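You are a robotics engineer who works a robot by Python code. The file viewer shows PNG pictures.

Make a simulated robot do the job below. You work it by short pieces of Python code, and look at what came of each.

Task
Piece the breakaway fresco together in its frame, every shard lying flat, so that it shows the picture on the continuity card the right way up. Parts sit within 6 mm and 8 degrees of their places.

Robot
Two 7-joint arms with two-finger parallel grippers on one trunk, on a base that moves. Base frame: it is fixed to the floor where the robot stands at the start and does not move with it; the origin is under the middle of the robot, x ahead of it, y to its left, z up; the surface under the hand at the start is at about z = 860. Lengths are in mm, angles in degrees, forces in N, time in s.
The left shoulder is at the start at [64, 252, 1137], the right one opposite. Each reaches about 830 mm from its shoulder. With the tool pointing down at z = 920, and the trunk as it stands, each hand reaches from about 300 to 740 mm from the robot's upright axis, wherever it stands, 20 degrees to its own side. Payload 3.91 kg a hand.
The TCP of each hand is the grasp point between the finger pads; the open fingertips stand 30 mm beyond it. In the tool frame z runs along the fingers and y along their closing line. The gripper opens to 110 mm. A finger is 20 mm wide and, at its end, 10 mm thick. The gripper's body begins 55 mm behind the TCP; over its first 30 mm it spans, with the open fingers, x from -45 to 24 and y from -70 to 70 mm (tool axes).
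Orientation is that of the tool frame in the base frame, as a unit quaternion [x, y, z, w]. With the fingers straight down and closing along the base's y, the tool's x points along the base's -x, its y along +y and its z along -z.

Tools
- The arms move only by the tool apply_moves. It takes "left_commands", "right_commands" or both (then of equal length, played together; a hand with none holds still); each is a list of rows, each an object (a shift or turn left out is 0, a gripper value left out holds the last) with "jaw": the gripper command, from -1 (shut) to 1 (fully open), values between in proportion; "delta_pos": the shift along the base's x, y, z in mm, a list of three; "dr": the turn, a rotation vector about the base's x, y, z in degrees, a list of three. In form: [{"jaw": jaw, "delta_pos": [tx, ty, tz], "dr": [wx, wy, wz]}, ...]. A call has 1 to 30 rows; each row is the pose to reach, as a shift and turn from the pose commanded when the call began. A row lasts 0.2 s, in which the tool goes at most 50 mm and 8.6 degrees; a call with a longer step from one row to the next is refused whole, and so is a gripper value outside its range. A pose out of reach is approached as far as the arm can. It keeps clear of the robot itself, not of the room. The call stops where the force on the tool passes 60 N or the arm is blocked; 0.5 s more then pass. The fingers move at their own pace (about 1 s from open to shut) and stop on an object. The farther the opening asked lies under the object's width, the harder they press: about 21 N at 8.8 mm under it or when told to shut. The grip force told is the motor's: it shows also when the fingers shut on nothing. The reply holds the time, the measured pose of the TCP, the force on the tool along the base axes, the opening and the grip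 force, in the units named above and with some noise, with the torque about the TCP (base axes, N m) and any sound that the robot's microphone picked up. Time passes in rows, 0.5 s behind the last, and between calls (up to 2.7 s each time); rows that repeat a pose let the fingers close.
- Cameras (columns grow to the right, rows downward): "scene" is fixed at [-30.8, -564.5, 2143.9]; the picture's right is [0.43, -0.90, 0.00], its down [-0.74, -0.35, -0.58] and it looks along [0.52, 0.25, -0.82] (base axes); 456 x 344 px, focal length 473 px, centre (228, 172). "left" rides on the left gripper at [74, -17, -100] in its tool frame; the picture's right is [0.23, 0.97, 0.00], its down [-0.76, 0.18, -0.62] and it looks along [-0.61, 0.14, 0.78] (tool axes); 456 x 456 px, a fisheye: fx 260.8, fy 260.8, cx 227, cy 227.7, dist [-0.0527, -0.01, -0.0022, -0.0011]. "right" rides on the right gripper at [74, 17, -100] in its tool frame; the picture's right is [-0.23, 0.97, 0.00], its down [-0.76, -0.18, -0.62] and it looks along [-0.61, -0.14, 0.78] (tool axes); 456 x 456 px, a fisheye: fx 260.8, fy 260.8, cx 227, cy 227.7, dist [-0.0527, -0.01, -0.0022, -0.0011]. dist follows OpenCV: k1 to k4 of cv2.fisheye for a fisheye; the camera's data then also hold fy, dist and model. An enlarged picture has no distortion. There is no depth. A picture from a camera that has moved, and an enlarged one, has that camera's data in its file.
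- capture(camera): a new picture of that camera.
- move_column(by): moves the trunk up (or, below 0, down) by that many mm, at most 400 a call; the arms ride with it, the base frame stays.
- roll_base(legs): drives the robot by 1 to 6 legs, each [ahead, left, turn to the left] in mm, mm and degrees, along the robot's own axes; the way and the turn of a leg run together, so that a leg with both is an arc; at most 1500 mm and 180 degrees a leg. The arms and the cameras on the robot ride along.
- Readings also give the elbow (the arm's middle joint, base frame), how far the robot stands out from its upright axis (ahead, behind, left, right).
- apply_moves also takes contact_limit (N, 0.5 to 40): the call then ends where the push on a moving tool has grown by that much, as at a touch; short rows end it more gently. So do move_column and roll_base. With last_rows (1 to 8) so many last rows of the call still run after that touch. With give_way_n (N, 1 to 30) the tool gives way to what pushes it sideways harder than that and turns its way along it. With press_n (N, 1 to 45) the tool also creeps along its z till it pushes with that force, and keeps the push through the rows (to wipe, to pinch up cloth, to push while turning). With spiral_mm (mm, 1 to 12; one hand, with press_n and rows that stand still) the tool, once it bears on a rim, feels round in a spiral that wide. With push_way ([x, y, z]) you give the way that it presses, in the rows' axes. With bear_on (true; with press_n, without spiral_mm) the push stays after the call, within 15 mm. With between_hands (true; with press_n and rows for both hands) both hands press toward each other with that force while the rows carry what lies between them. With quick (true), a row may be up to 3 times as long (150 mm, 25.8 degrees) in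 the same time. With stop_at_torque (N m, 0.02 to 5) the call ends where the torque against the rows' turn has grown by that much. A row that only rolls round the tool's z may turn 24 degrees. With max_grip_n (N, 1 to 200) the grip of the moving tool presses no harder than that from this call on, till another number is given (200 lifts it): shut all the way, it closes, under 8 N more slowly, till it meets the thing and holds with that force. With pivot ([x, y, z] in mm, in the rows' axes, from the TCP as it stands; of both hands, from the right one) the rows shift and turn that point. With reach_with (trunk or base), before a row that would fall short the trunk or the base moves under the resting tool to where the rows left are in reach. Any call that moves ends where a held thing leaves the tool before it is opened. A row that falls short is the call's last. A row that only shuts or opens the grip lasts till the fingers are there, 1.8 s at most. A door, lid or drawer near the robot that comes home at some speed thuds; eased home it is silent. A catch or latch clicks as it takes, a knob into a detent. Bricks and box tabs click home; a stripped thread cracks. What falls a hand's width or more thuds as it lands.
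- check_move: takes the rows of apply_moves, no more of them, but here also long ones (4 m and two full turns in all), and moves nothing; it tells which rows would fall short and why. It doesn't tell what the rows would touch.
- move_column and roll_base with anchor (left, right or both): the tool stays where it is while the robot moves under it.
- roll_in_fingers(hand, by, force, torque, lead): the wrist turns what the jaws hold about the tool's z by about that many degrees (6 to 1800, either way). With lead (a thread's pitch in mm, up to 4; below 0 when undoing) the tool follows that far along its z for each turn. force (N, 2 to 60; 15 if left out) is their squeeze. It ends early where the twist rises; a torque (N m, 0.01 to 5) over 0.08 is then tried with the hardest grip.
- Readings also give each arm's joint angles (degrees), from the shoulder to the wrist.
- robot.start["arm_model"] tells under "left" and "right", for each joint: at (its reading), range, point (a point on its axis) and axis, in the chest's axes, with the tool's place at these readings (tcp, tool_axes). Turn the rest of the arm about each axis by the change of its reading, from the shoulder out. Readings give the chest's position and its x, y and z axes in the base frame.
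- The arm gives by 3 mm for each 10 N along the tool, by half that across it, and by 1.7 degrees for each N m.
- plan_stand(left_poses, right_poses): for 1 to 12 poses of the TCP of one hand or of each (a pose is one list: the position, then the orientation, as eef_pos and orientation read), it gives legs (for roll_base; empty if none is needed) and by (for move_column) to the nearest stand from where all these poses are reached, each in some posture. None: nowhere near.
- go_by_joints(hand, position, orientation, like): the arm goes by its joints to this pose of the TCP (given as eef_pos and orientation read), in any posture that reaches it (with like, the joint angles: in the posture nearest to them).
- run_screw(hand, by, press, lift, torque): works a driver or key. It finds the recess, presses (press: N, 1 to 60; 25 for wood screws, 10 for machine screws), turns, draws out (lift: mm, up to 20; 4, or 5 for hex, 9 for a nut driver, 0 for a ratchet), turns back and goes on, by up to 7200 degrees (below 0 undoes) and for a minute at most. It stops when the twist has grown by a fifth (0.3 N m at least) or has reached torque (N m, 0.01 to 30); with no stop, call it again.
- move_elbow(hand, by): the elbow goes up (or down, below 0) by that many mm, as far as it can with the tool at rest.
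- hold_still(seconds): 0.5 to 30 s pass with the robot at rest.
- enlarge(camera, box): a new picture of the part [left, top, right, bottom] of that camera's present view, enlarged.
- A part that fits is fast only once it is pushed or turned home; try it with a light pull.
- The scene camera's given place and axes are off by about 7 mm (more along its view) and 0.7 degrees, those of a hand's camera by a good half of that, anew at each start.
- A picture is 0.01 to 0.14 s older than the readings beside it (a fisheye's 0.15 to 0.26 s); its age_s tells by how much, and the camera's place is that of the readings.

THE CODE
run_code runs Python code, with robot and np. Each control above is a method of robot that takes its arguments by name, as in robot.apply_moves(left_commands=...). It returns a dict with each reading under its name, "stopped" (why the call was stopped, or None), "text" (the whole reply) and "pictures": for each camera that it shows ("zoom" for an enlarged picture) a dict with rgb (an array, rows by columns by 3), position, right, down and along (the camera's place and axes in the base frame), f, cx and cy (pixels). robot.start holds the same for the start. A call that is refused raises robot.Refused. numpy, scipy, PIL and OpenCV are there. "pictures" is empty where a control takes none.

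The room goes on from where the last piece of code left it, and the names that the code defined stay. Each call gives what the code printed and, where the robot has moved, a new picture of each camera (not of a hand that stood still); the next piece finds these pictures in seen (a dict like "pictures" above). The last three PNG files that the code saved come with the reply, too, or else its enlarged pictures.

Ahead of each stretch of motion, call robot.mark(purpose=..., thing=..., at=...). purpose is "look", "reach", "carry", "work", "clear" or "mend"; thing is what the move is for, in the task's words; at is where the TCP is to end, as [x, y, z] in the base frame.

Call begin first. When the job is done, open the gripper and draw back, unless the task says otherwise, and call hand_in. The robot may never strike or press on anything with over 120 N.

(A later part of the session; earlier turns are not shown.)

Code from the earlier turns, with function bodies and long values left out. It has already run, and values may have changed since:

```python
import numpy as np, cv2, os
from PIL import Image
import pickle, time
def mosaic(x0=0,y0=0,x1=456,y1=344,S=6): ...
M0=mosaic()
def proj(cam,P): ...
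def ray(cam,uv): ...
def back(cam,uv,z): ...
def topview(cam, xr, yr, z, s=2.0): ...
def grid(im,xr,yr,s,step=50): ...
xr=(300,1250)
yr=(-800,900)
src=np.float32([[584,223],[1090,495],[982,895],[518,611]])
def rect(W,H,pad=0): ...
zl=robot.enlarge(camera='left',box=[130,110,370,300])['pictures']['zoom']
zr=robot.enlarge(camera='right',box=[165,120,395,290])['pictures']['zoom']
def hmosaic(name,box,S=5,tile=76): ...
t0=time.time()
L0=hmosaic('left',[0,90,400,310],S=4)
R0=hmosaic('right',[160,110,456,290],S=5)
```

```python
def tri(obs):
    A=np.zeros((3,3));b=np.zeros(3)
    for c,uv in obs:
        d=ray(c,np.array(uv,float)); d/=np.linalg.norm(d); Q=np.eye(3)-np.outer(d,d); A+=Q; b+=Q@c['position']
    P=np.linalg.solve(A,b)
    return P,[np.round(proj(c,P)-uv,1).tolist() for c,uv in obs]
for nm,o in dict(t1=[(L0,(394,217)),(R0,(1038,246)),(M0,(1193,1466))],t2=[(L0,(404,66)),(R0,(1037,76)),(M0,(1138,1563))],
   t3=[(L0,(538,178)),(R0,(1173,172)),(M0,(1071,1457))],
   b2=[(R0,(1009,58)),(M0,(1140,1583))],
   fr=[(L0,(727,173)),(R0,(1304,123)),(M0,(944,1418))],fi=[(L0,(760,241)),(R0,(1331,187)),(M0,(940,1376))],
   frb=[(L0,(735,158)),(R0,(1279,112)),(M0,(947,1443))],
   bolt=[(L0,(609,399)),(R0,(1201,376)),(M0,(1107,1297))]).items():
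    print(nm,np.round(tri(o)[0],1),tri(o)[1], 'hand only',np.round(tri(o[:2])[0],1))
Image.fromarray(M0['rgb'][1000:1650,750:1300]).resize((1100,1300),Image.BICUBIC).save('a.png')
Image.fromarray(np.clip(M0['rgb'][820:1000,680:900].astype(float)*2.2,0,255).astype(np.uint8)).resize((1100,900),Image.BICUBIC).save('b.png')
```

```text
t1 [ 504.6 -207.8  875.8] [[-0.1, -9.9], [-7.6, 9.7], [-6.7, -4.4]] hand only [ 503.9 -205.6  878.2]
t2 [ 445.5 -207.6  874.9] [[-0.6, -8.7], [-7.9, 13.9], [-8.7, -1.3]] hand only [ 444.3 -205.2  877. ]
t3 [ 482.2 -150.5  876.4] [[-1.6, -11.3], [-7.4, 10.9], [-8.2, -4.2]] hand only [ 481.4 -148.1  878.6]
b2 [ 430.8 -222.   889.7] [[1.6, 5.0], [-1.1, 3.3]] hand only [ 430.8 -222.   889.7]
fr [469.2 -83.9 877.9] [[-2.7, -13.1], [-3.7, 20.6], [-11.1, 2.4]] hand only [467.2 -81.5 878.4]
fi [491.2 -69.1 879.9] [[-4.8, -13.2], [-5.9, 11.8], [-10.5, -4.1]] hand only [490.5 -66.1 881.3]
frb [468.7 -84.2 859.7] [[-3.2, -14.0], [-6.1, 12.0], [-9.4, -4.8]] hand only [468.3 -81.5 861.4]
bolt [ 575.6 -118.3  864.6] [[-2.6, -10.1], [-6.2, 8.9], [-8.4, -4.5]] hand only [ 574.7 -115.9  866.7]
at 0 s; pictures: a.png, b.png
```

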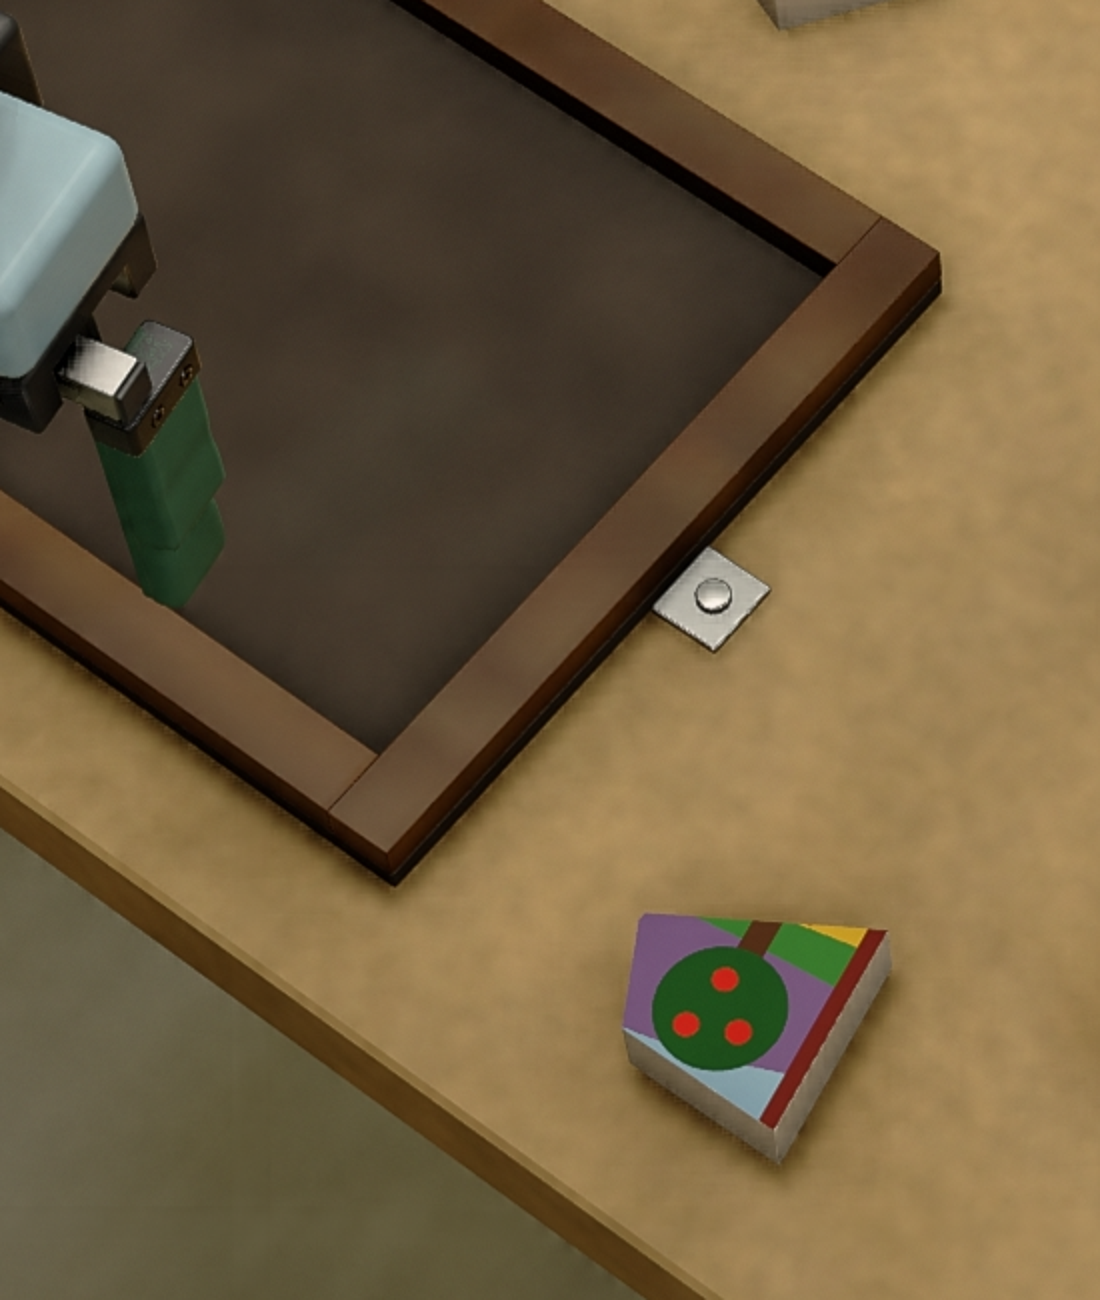

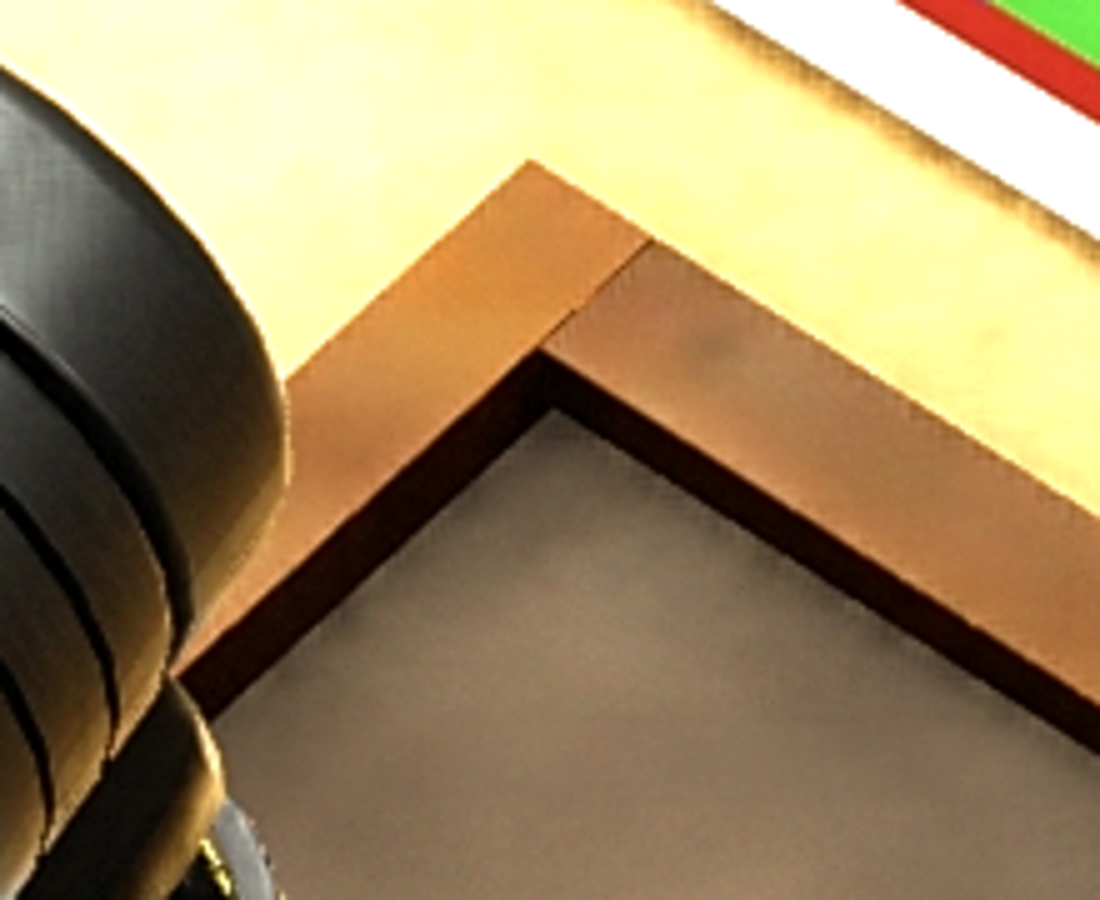

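```python
def vert(cam,top,bot,zt):
    P=back(cam,np.array(top,float),zt)
    hs=np.arange(0,40,0.05); e=[np.linalg.norm(proj(cam,P-[0,0,h])-bot) for h in hs]
    i=np.argmin(e); return round(hs[i],2),round(e[i],1)
print('tree',vert(M0,(750+773/2,1000+1126/2),(750+779/2,1000+1165/2),878), vert(R0,(1037,76),(1009,58),878), vert(R0,(423,380),(421,349),878),vert(R0,(145,539),(151,506),878))
print('wall outer',vert(M0,(750+388/2,1000+851/2),(750+396/2,1000+886/2),878),vert(R0,(1304,123),(1279,112),878))
print('wall inner',vert(M0,(680+541/5,820+349/5),(680+555/5,820+408/5),878))
for z in (876,878,880):
    A=back(M0,np.array([680+541/5,820+349/5]),z);B=back(M0,np.array([750+834/2,1000+264/2]),z);C=back(M0,np.array([750+380/2,1000+753/2]),z)
    print(z,A,B,C,np.linalg.norm(A-B),np.linalg.norm(B-C),np.degrees(np.arctan2(*(A-B)[:2])),np.degrees(np.arctan2(*(B-C)[1::-1])))
    A=back(L0,np.array([1151,774]),z);B=back(L0,np.array([618,609]),z);C=back(L0,np.array([760,241]),z)
    print(z,A,B,C,np.linalg.norm(A-B),np.linalg.norm(B-C),np.degrees(np.arctan2(*(A-B)[:2])),np.degrees(np.arctan2(*(B-C)[1::-1])))
```

```text
tree (np.float64(22.4), np.float64(0.0)) (np.float64(19.95), np.float64(0.5)) (np.float64(20.6), np.float64(1.6)) (np.float64(19.6), np.float64(0.5))
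wall outer (np.float64(18.75), np.float64(0.6)) (np.float64(14.9), np.float64(4.8))
wall inner (np.float64(10.7), np.float64(0.4))
876 [724.8373926  163.46216585 876.        ] [ 672.61556534 -107.68607361  876.        ] [492.79318124 -73.69369607 876.        ] 276.131285816052 183.00702597127938 10.901407189802992 -10.704486972318266
876 [735.50496274 172.31462006 876.        ] [ 681.34007848 -104.35004914  876.        ] [497.35921755 -66.84196465 876.        ] 281.9169627184793 187.7653152042881 11.077151635432934 -11.522951350978055
878 [723.64544151 162.31386999 878.        ] [ 671.50598956 -108.40665714  878.        ] [491.96725935 -74.46789956 878.        ] 275.69571315919256 182.71834858982763 10.901407189802997 -10.704486972318286
878 [733.26367666 171.01518544 878.        ] [ 679.41986462 -104.0095035   878.        ] [496.52958377 -66.72375502 878.        ] 280.2458485352044 186.65230207326098 11.07715163543294 -11.522951350978047
880 [722.45349042 161.16557412 880.        ] [ 670.39641378 -109.12724066  880.        ] [491.14133746 -75.24210306 880.        ] 275.2601405023331 182.42967120837596 10.901407189803002 -10.70448697231828
880 [731.02239057 169.71575082 880.        ] [ 677.49965076 -103.66895786  880.        ] [495.69995    -66.60554539 880.        ] 278.5747343519295 185.53928894223367 11.077151635432948 -11.522951350978053
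at 0 s; pictures: none, as the robot has not moved
```

```python
ZT=880
P0=dict(sunL=(1060,110),TR=(1047,-20),river=(1008,-186),pump=(940,-345),roof=(895,-450),bird1=(955,-590),birds=(870,-125),house=(882,-260),bladeR=(805,-205),hill=(775,-62),
 BL=(812,-582),field=(727,-378),mill=(677,-512),sunT=(587,-520),BR=(645,-255),tree=(472,-186),edgeR=(725,290))
print(back(R0,np.array([[462,460],[780,330],[905,600]]),880))
src_cam={k:M0 for k in P0}
P0['cloud']=tuple(np.round(back(R0,np.array([462,460]),880)[:2])); src_cam['cloud']=R0
P0['base']=tuple(np.round(back(L0,np.array([218,235]),880)[:2])); src_cam['base']=L0
def patch(cam,c,z=880,s=5,h=50): return topview(cam,(c[0]-h,c[0]+h),(c[1]-h,c[1]+h),z,s)
def sheet(ims,n=3):
    ims=list(ims)
    while len(ims)%n: ims.append(np.zeros_like(ims[0]))
    return np.vstack([np.hstack(ims[i:i+n]) for i in range(0,len(ims),n)])
def lab(im,t):
    im=im.copy(); cv2.putText(im,t,(4,16),0,0.6,(255,255,255),2); return im
names=list(P0)
ims=[lab(patch(src_cam[k],P0[k]),k) for k in names]+[lab(patch(R0,P0['BR']),'BR R0'),lab(patch(R0,P0['base']),'base R0')]
Image.fromarray(sheet(ims[:9])).save('s1.png');Image.fromarray(sheet(ims[9:18])).save('s2.png');Image.fromarray(sheet(ims[18:])).save('s3.png')
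print(P0)
```

```text
[[ 543.54320261 -411.07754639  880.        ]
 [ 516.25423034 -302.2904136   880.        ]
 [ 640.49260809 -254.5985478   880.        ]]
{'sunL': (1060, 110), 'TR': (1047, -20), 'river': (1008, -186), 'pump': (940, -345), 'roof': (895, -450), 'bird1': (955, -590), 'birds': (870, -125), 'house': (882, -260), 'bladeR': (805, -205), 'hill': (775, -62), 'BL': (812, -582), 'field': (727, -378), 'mill': (677, -512), 'sunT': (587, -520), 'BR': (645, -255), 'tree': (472, -186), 'edgeR': (725, 290), 'cloud': (np.float64(544.0), np.float64(-411.0)), 'base': (np.float64(522.0), np.float64(-293.0))}
at 0 s; pictures: s1.png, s2.png, s3.png
```

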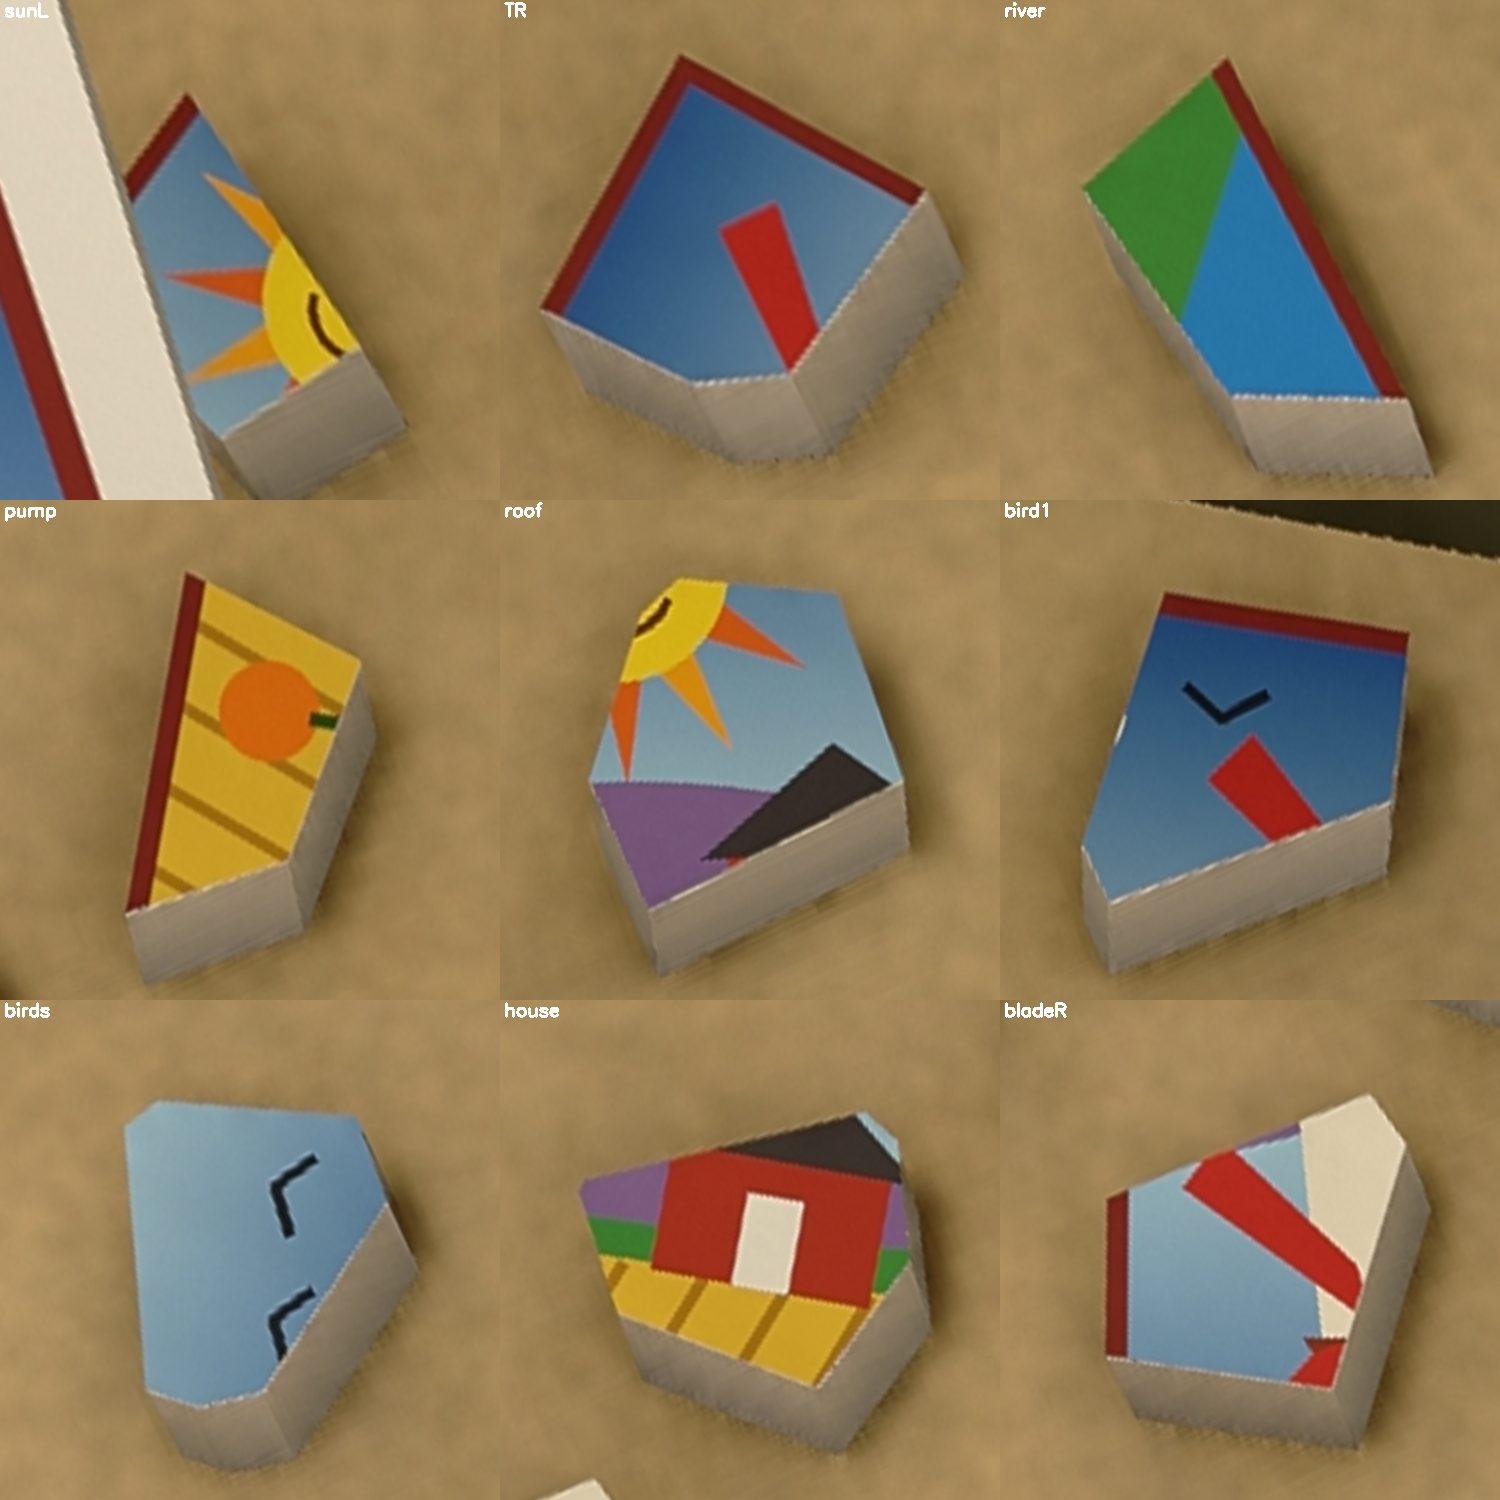

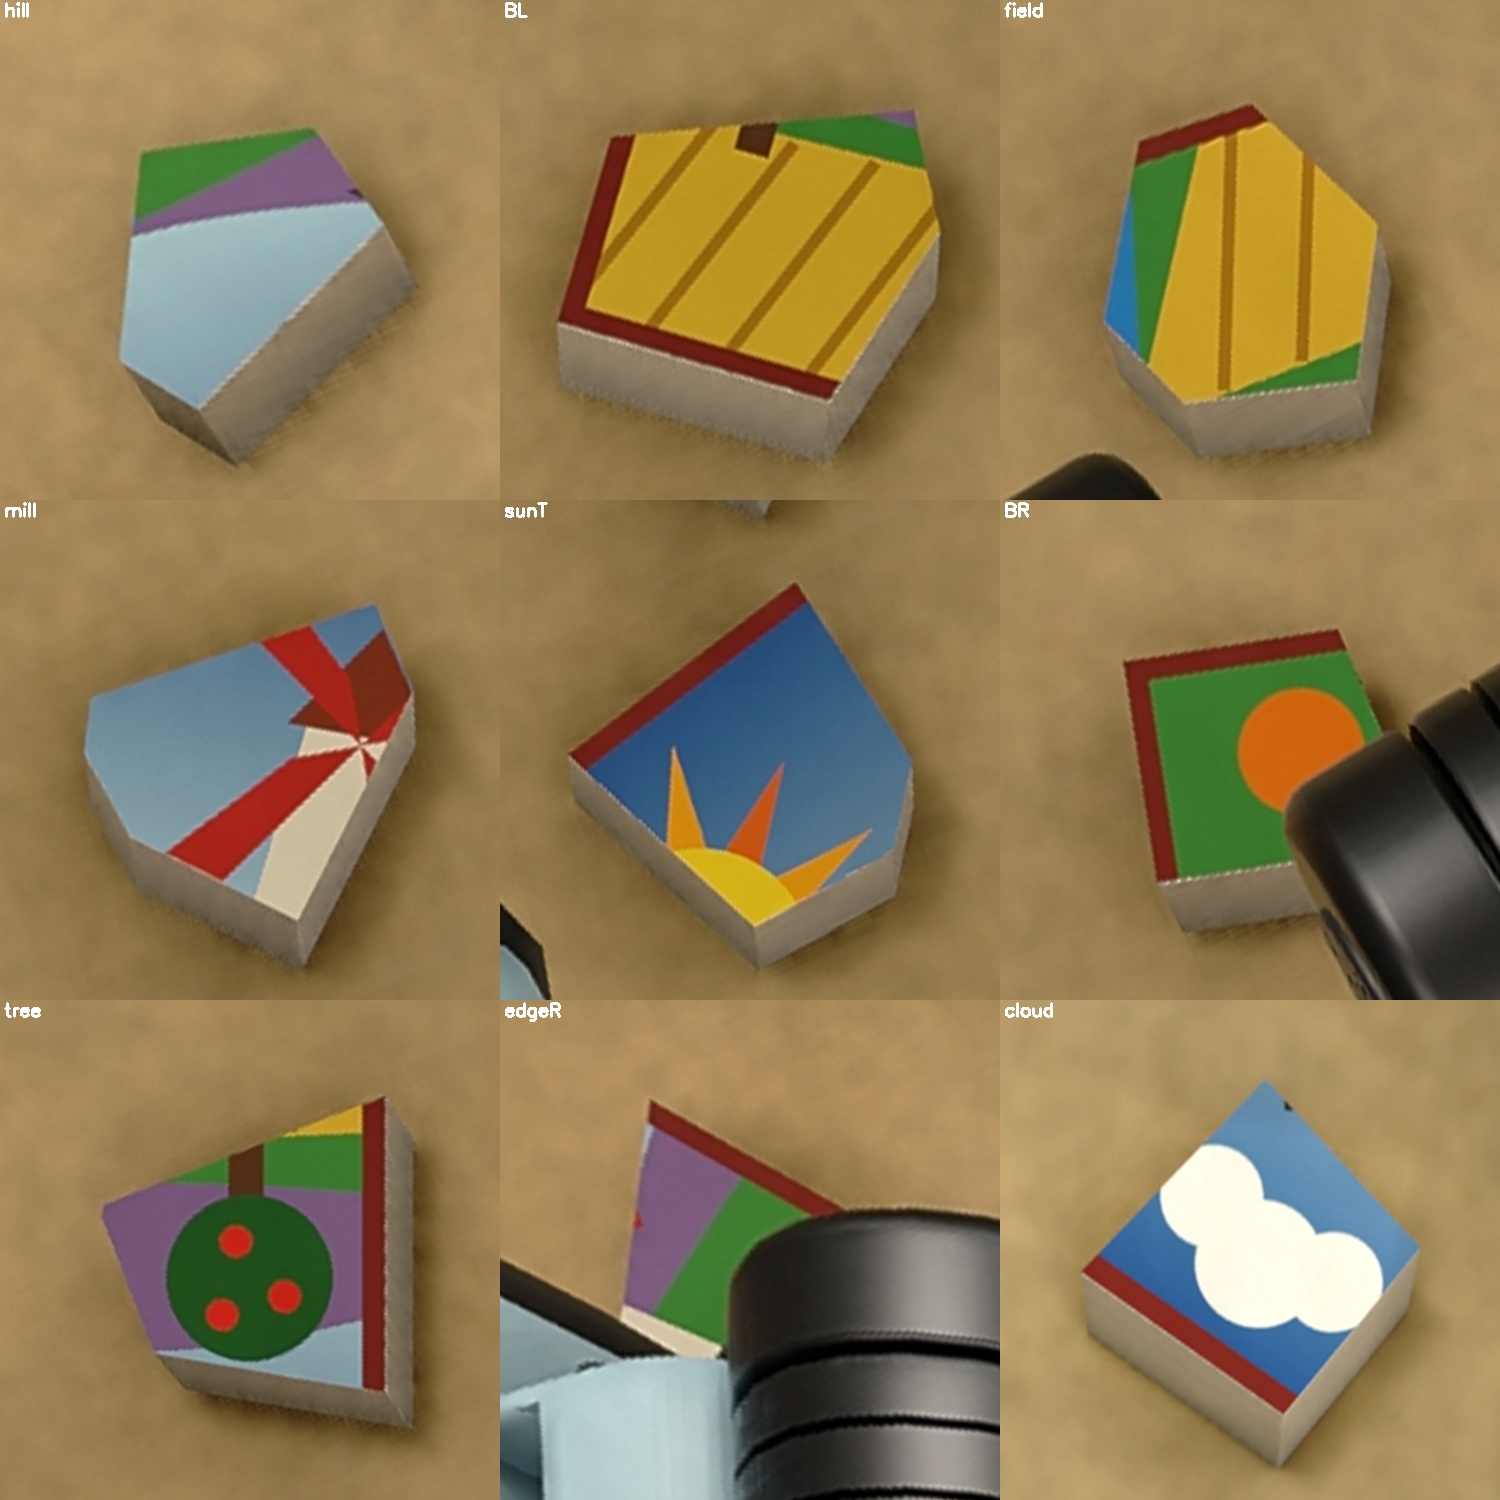

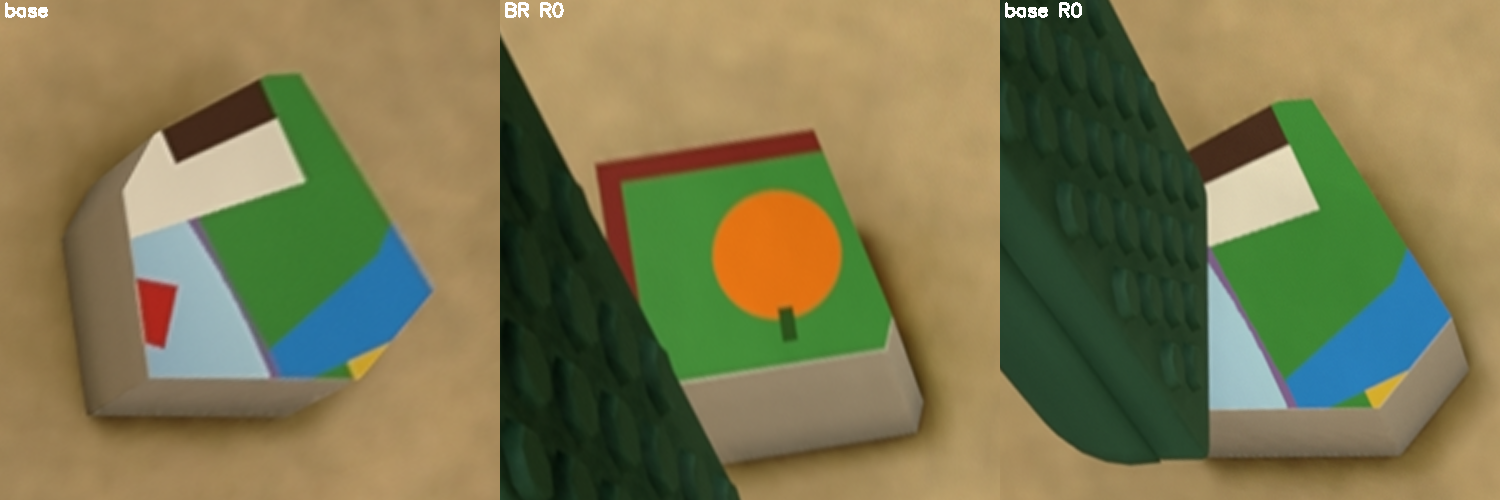

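```python
PV=dict(
sunL=[(187,92),(360,348),(224,437),(200,415),(125,178)],
TR=[(680,54),(927,190),(791,373),(692,383),(540,308)],
river=[(1228,58),(1409,399),(1231,396),(1083,188)],
pump=[(187,572),(361,661),(289,861),(126,913)],
roof=[(680,578),(837,594),(903,780),(649,908),(589,781),(640,615)],
bird1=[(1165,592),(1410,633),(1390,802),(1110,902),(1083,848)],
birds=[(158,1101),(356,1117),(388,1202),(266,1390),(200,1407),(147,1390),(125,1126)],
house=[(584,1181),(864,1111),(898,1139),(911,1262),(818,1388),(617,1313),(580,1192)],
bladeR=[(1107,1197),(1370,1093),(1406,1144),(1333,1389),(1106,1357)],
hill=[(141,152),(314,127),(383,228),(199,408),(120,359)],
BL=[(611,137),(913,109),(940,233),(830,401),(558,321)],
field=[(1139,142),(1252,103),(1378,224),(1357,380),(1185,403),(1104,322)],
mill=[(91,698),(376,603),(413,691),(298,920),(130,838),(84,753)],
sunT=[(796,582),(913,763),(895,848),(757,926),(568,754)],
BR=[(1123,662),(1339,629),(1415,818),(1410,846),(1158,883)],
tree=[(385,1096),(384,1391),(156,1353),(102,1216),(105,1206)],
edgeR=[(651,1099),(845,1210),(740,1270),(722,1358),(620,1315)],
cloud=[(1265,1079),(1420,1247),(1284,1414),(1081,1272)],
base=[(264,75),(300,73),(434,290),(356,380),(148,377),(123,192),(160,131)])
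S={}
for k,v in PV.items():
    v=np.array(v,float)%500
    S[k]=dict(px=v,img=patch(src_cam[k],P0[k]),c0=np.array(P0[k],float))
CW,CH=273.,182.
def cardimg(s,W=CW,H=CH,pad=20):
    dst=np.float32([[pad,pad],[W+pad,pad],[W+pad,H+pad],[pad,H+pad]])*s
    return cv2.warpPerspective(cv2.GaussianBlur(M0['rgb'],(0,0),max(0.3,1.0/s)),cv2.getPerspectiveTransform(src,dst),(int((W+2*pad)*s),int((H+2*pad)*s)),flags=cv2.INTER_CUBIC)
C1=cardimg(1.0,pad=40).astype(np.float32)
for k,d in S.items():
    m=np.zeros((500,500),np.uint8); cv2.fillPoly(m,[d['px'].astype(np.int32)],255); m=cv2.erode(m,np.ones((9,9),np.uint8))
    d['mask']=m
    im=cv2.GaussianBlur(d['img'],(0,0),2).astype(np.float32)*(0.9 if src_cam[k] is M0 else 0.8)
    best=[]
    for a in range(0,360,3):
        Mx=cv2.getRotationMatrix2D((250,250),a,0.2); Mx[:,2]+=(40-250)
        t=cv2.warpAffine(im,Mx,(80,80)); mm=(cv2.warpAffine(m,Mx,(80,80))>200).astype(np.float32)
        r=cv2.matchTemplate(C1,t,cv2.TM_SQDIFF,mask=np.dstack([mm]*3))/mm.sum()
        mn,_,loc,_=cv2.minMaxLoc(r); best.append((mn,a,loc))
    best.sort(); d['init']=best[0]
    print(k,np.sqrt(best[0][0]).round(1),best[0][1:], [(round(np.sqrt(b[0]),1),b[1],b[2]) for b in best if abs((b[1]-best[0][1]+180)%360-180)>20][:1])
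```

```text
sunL 35.6 (36, (29, 56)) [(np.float64(43.3), 9, (28, 42))]
TR 32.4 (300, (245, 32)) [(np.float64(70.4), 321, (240, 34))]
river 11.1 (243, (193, 168)) [(np.float64(59.0), 264, (186, 159))]
pump 18.4 (99, (90, 163)) [(np.float64(47.6), 282, (46, 148))]
roof 27.5 (357, (79, 86)) [(np.float64(64.6), 297, (35, 89))]
bird1 42.7 (9, (187, 29)) [(np.float64(64.5), 348, (191, 30))]
birds 18.9 (111, (131, 66)) [(np.float64(28.3), 90, (152, 61))]
house 17.5 (9, (92, 126)) [(np.float64(61.4), 30, (93, 126))]
bladeR 23.8 (180, (244, 79)) [(np.float64(64.4), 273, (193, 78))]
hill 13.8 (162, (145, 103)) [(np.float64(41.0), 141, (141, 101))]
BL 24.4 (15, (33, 157)) [(np.float64(55.0), 198, (54, 152))]
field 17.9 (162, (137, 154)) [(np.float64(47.3), 285, (57, 147))]
mill 36.4 (12, (197, 69)) [(np.float64(74.0), 282, (206, 36))]
sunT 28.9 (324, (87, 22)) [(np.float64(68.7), 54, (20, 29))]
BR 45.2 (171, (250, 160)) [(np.float64(56.7), 192, (248, 156))]
tree 14.6 (180, (27, 111)) [(np.float64(65.9), 201, (29, 111))]
edgeR 21.0 (300, (256, 123)) [(np.float64(54.9), 204, (34, 111))]
cloud 19.8 (216, (139, 23)) [(np.float64(77.5), 195, (142, 25))]
base 38.4 (246, (191, 120)) [(np.float64(72.7), 267, (191, 126))]
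at 0 s; pictures: none, as the robot has not moved
```

```python
from scipy.optimize import least_squares
from scipy import ndimage as ndi
def R2(a):
    a=np.radians(a); return np.array([[np.cos(a),-np.sin(a)],[np.sin(a),np.cos(a)]])
CS=5.0; CP=20
CARD=cardimg(CS,pad=CP)
def blurf(im,s): return cv2.GaussianBlur(im.astype(np.float32),(0,0),s)
CB={s:blurf(CARD,s) for s in (1.5,3,6)}
def samp(im,p):
    return np.stack([ndi.map_coordinates(im[...,c],[p[:,1],p[:,0]],order=1,mode='nearest') for c in range(3)],-1)
def uv2card(q): return np.stack([(q[:,0]+CW/2+CP)*CS,(CH/2-q[:,1]+CP)*CS],-1)
def px2loc(p): return np.stack([(p[:,0]-250)/5,(250-p[:,1])/5],-1)   # local: right(-y), up(+x)
for k,d in S.items():
    _,a,loc=d['init']
    p=np.array([a,loc[0]+40-40-CW/2,CH/2-(loc[1]+40-40),1.0])
    for sg,er in ((6,21),(3,13),(1.5,9)):
        m=np.zeros((500,500),np.uint8); cv2.fillPoly(m,[d['px'].astype(np.int32)],255); m=cv2.erode(m,np.ones((er,er),np.uint8))
        yy,xx=np.nonzero(m[::2,::2]); pp=np.stack([xx,yy],-1)*2.
        col=samp(blurf(d['img'],sg),pp); loc_=px2loc(pp)
        def res(p):
            q=p[3]*loc_@R2(p[0]).T+p[1:3]; c=samp(CB[sg],uv2card(q))
            A=np.c_[c,np.ones(len(c)),loc_/30]
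            lam=np.sqrt(len(c))*3
            W=np.linalg.lstsq(np.vstack([A,lam*np.eye(6)[:3]]),np.vstack([col,lam*np.eye(3)]),rcond=None)[0]
            return np.r_[(A@W-col).ravel(),(p[3]-1)*2000]
        r=least_squares(res,p,x_scale=[1,.5,.5,.01],diff_step=None,loss='soft_l1',f_scale=10); p=r.x
    d['fit']=p; d['poly']=p[3]*px2loc(d['px'])@R2(p[0]).T+p[1:3]
    print(k,np.round(p,3),np.sqrt(np.mean(r.fun**2)).round(1))
im=CARD.copy()
for k,d in S.items():
    q=uv2card(d['poly']); cv2.polylines(im,[(q*16).astype(np.int32)],True,(255,255,255),1,cv2.LINE_AA,4); c=q.mean(0).astype(int); cv2.putText(im,k,(c[0]-25,c[1]),0,0.7,(255,0,255),2)
Image.fromarray(im).save('lay.png')
```

```text
sunL [  36.401 -107.676   35.23     0.991] 4.7
TR [299.153 108.421  59.21    0.987] 3.6
river [242.231  55.983 -76.704   0.997] 2.3
pump [ 99.999 -46.525 -71.809   0.987] 2.2
roof [356.889 -57.709   4.784   0.992] 2.7
bird1 [ 9.147 49.964 62.072  0.992] 2.3
birds [111.395  -5.835  25.414   0.987] 2.6
house [ 10.456 -44.184 -34.845   0.988] 2.7
bladeR [180.36  107.241  11.769   0.987] 3.0
hill [161.1     8.178 -11.707   0.984] 2.1
BL [  16.381 -103.527  -66.24     0.99 ] 2.3
field [162.011   0.164 -62.929   0.992] 2.6
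mill [10.871 60.432 22.23   0.994] 2.5
sunT [322.841 -49.415  69.202   0.996] 1.6
BR [170.877 113.225 -68.548   1.03 ] 18.9
tree [ 180.199 -109.711  -20.157    0.992] 2.6
edgeR [299.554 119.585 -31.772   0.984] 8.9
cloud [215.097   2.576  68.029   0.975] 3.5
base [245.74   54.929 -28.368   0.984] 3.1
at 0 s; pictures: lay.png
```

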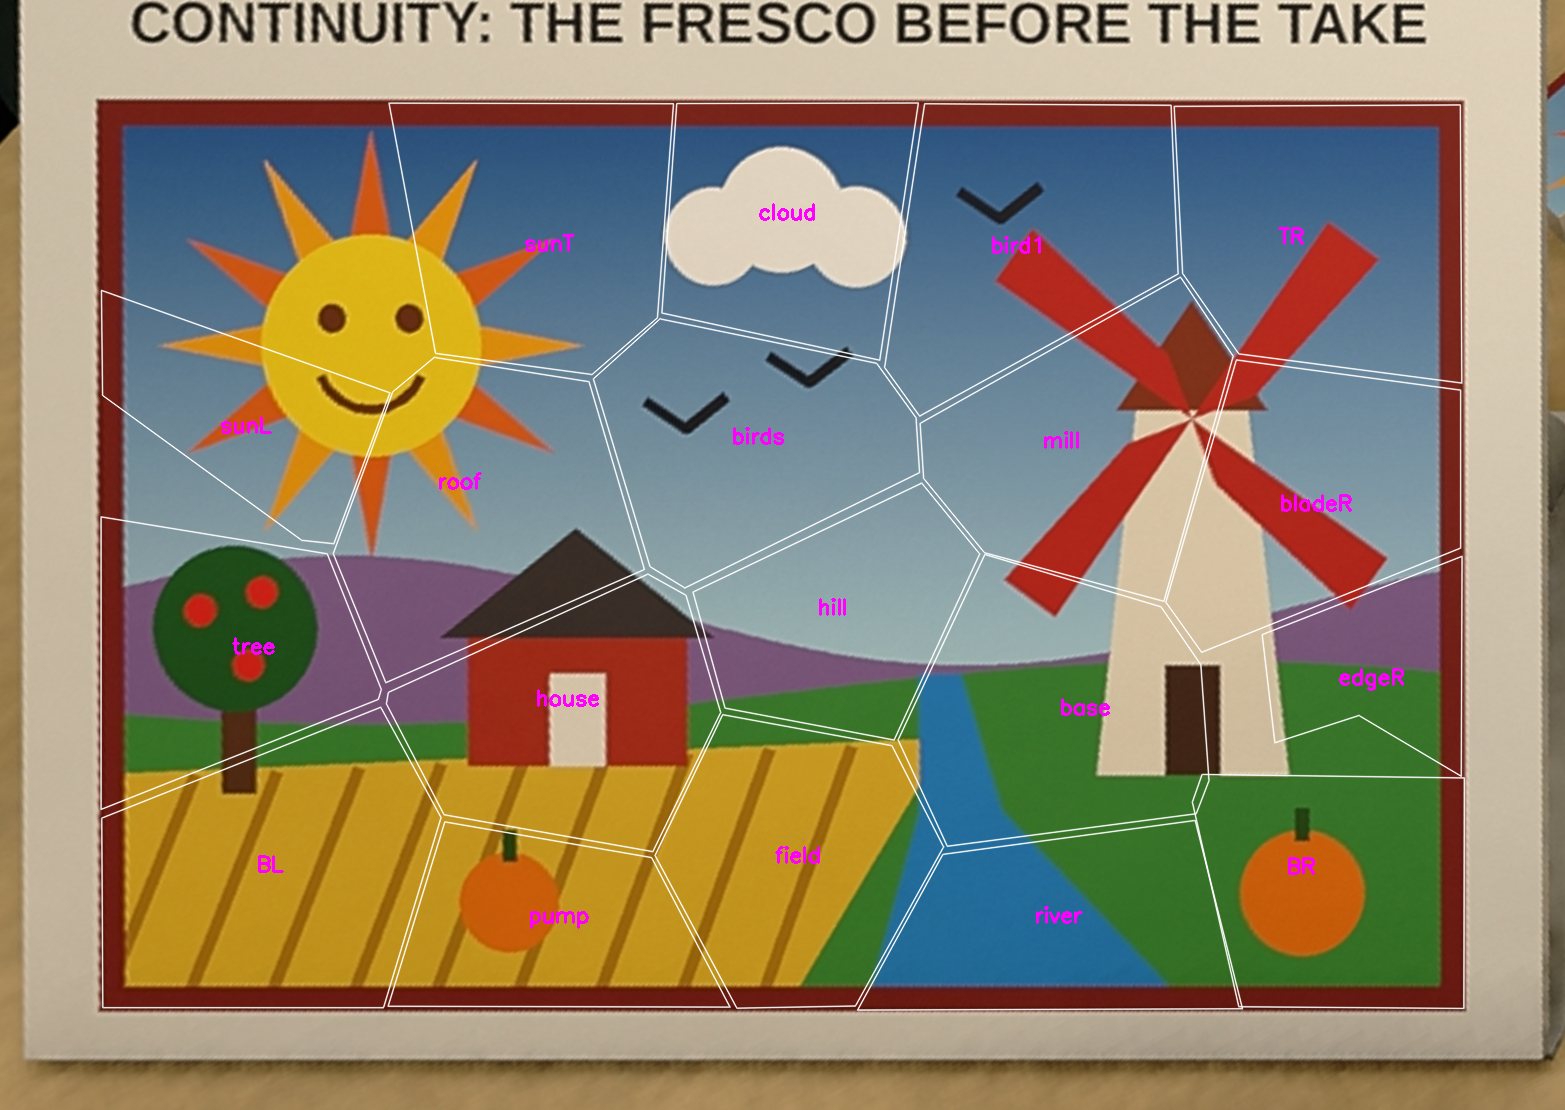

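```python
# card geometry
bl=back(M0,np.array([492,616.]),861); br=back(M0,np.array([1008,933.]),861)
e=(bl-br)/np.linalg.norm(bl-br); print('card bottom',bl,br,np.linalg.norm(bl-br))
for b,uv in ((br,(1140,447)),(bl,(568,145))):
    d=ray(M0,np.array(uv,float)); t=((b-M0['position'])@e)/(d@e); print('top',M0['position']+t*d)
print('foot',back(M0,np.array([1213,732.]),862))
for nm,uv in dict(farR=(900+1567,400+724),farL=(641,158),n1=(900,400+1103),n2=(900+420,1800),r2=(900+1155,1800),l=(0,618)).items(): print(nm,back(M0,np.array(uv,float),860))
from scipy.spatial.transform import Rotation as Rot
def quat(yaw): return (Rot.from_euler('z',yaw,degrees=True)*Rot.from_quat([0,1,0,0])).as_quat().tolist()
fr=[[510,-60,905],[720,150,905],[550,190,905],[670,-90,905]]
for k in ['sunL','TR','river','bird1','roof','BL','house']:
    p=[float(P0[k][0]),float(P0[k][1]),903.]
    for h in ('left','right'):
        try: r=robot.plan_stand(**{h+'_poses':[p+quat(0)]}); print(k,h,r['text'])
        except Exception as ex: print(k,h,ex)
```

```text
card bottom [837.42421528 453.18861478 861.        ] [761.30630471  42.65580891 861.        ] 417.529784573192
top [ 905.57662585   15.90628915 1120.48324345]
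top [ 982.67506437  426.25729289 1119.67474399]
foot [945.25507491   6.94750174 862.        ]
farR [ 991.07998467 -734.94368279  860.        ]
farL [1249.97408646  622.34920614  860.        ]
n1 [429.62767513 -85.81895611 860.        ]
n2 [ 383.84613389 -340.65579866  860.        ]
r2 [ 531.87700726 -649.0677061   860.        ]
l [705.01658494 727.3453454  860.        ]
sunL left legs: [[300.0, 150.0, 0.0], [0.0, 0.0, -60.0]]
by: 0.0
sunL right legs: [[300.0, 225.0, 0.0], [0.0, 0.0, 60.0]]
by: 0.0
TR left legs: [[375.0, -75.0, 0.0], [0.0, 0.0, -15.0]]
by: 0.0
TR right legs: [[300.0, 225.0, 0.0], [0.0, 0.0, 60.0]]
by: 0.0
river left legs: [[300.0, -225.0, 0.0], [0.0, 0.0, -60.0]]
by: 100.0
river right legs: [[375.0, 75.0, 0.0], [0.0, 0.0, 30.0]]
by: 100.0
bird1 left legs: [[525.0, -900.0, 0.0]]
by: 0.0
bird1 right legs: [[300.0, -225.0, 0.0], [0.0, 0.0, 30.0]]
by: 100.0
roof left legs: [[225.0, -225.0, 0.0], [0.0, 0.0, -60.0]]
by: 0.0
roof right legs: [[300.0, -75.0, 0.0], [0.0, 0.0, 15.0]]
by: 0.0
BL left legs: [[150.0, -225.0, 0.0], [0.0, 0.0, -90.0]]
by: 0.0
BL right legs: [[300.0, -150.0, 0.0]]
by: 0.0
house left legs: [[300.0, -150.0, 0.0], [0.0, 0.0, -30.0]]
by: 0.0
house right legs: [[300.0, 0.0, 0.0]]
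by: -100.0
at 0 s; pictures: scene
```

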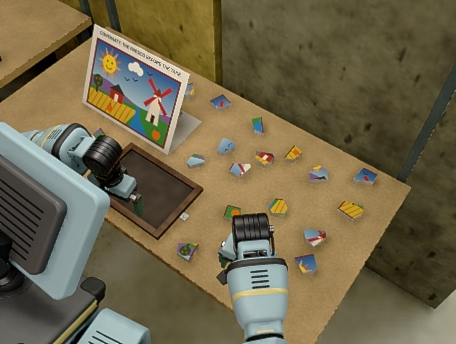

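```python
Image.fromarray(M0['rgb'][700:,0:1500]).save('a.png')
La=hmosaic('left',[0,0,456,230],S=3,tile=140); Ra=hmosaic('right',[0,0,456,230],S=3,tile=140)
Image.fromarray(np.vstack([La['rgb'],Ra['rgb']])).save('b.png')
Lb=hmosaic('left',[300,130,456,420],S=4,tile=110)
Image.fromarray(Lb['rgb']).save('c.png')
```

```text
at 0 s; pictures: a.png, b.png, c.png
```

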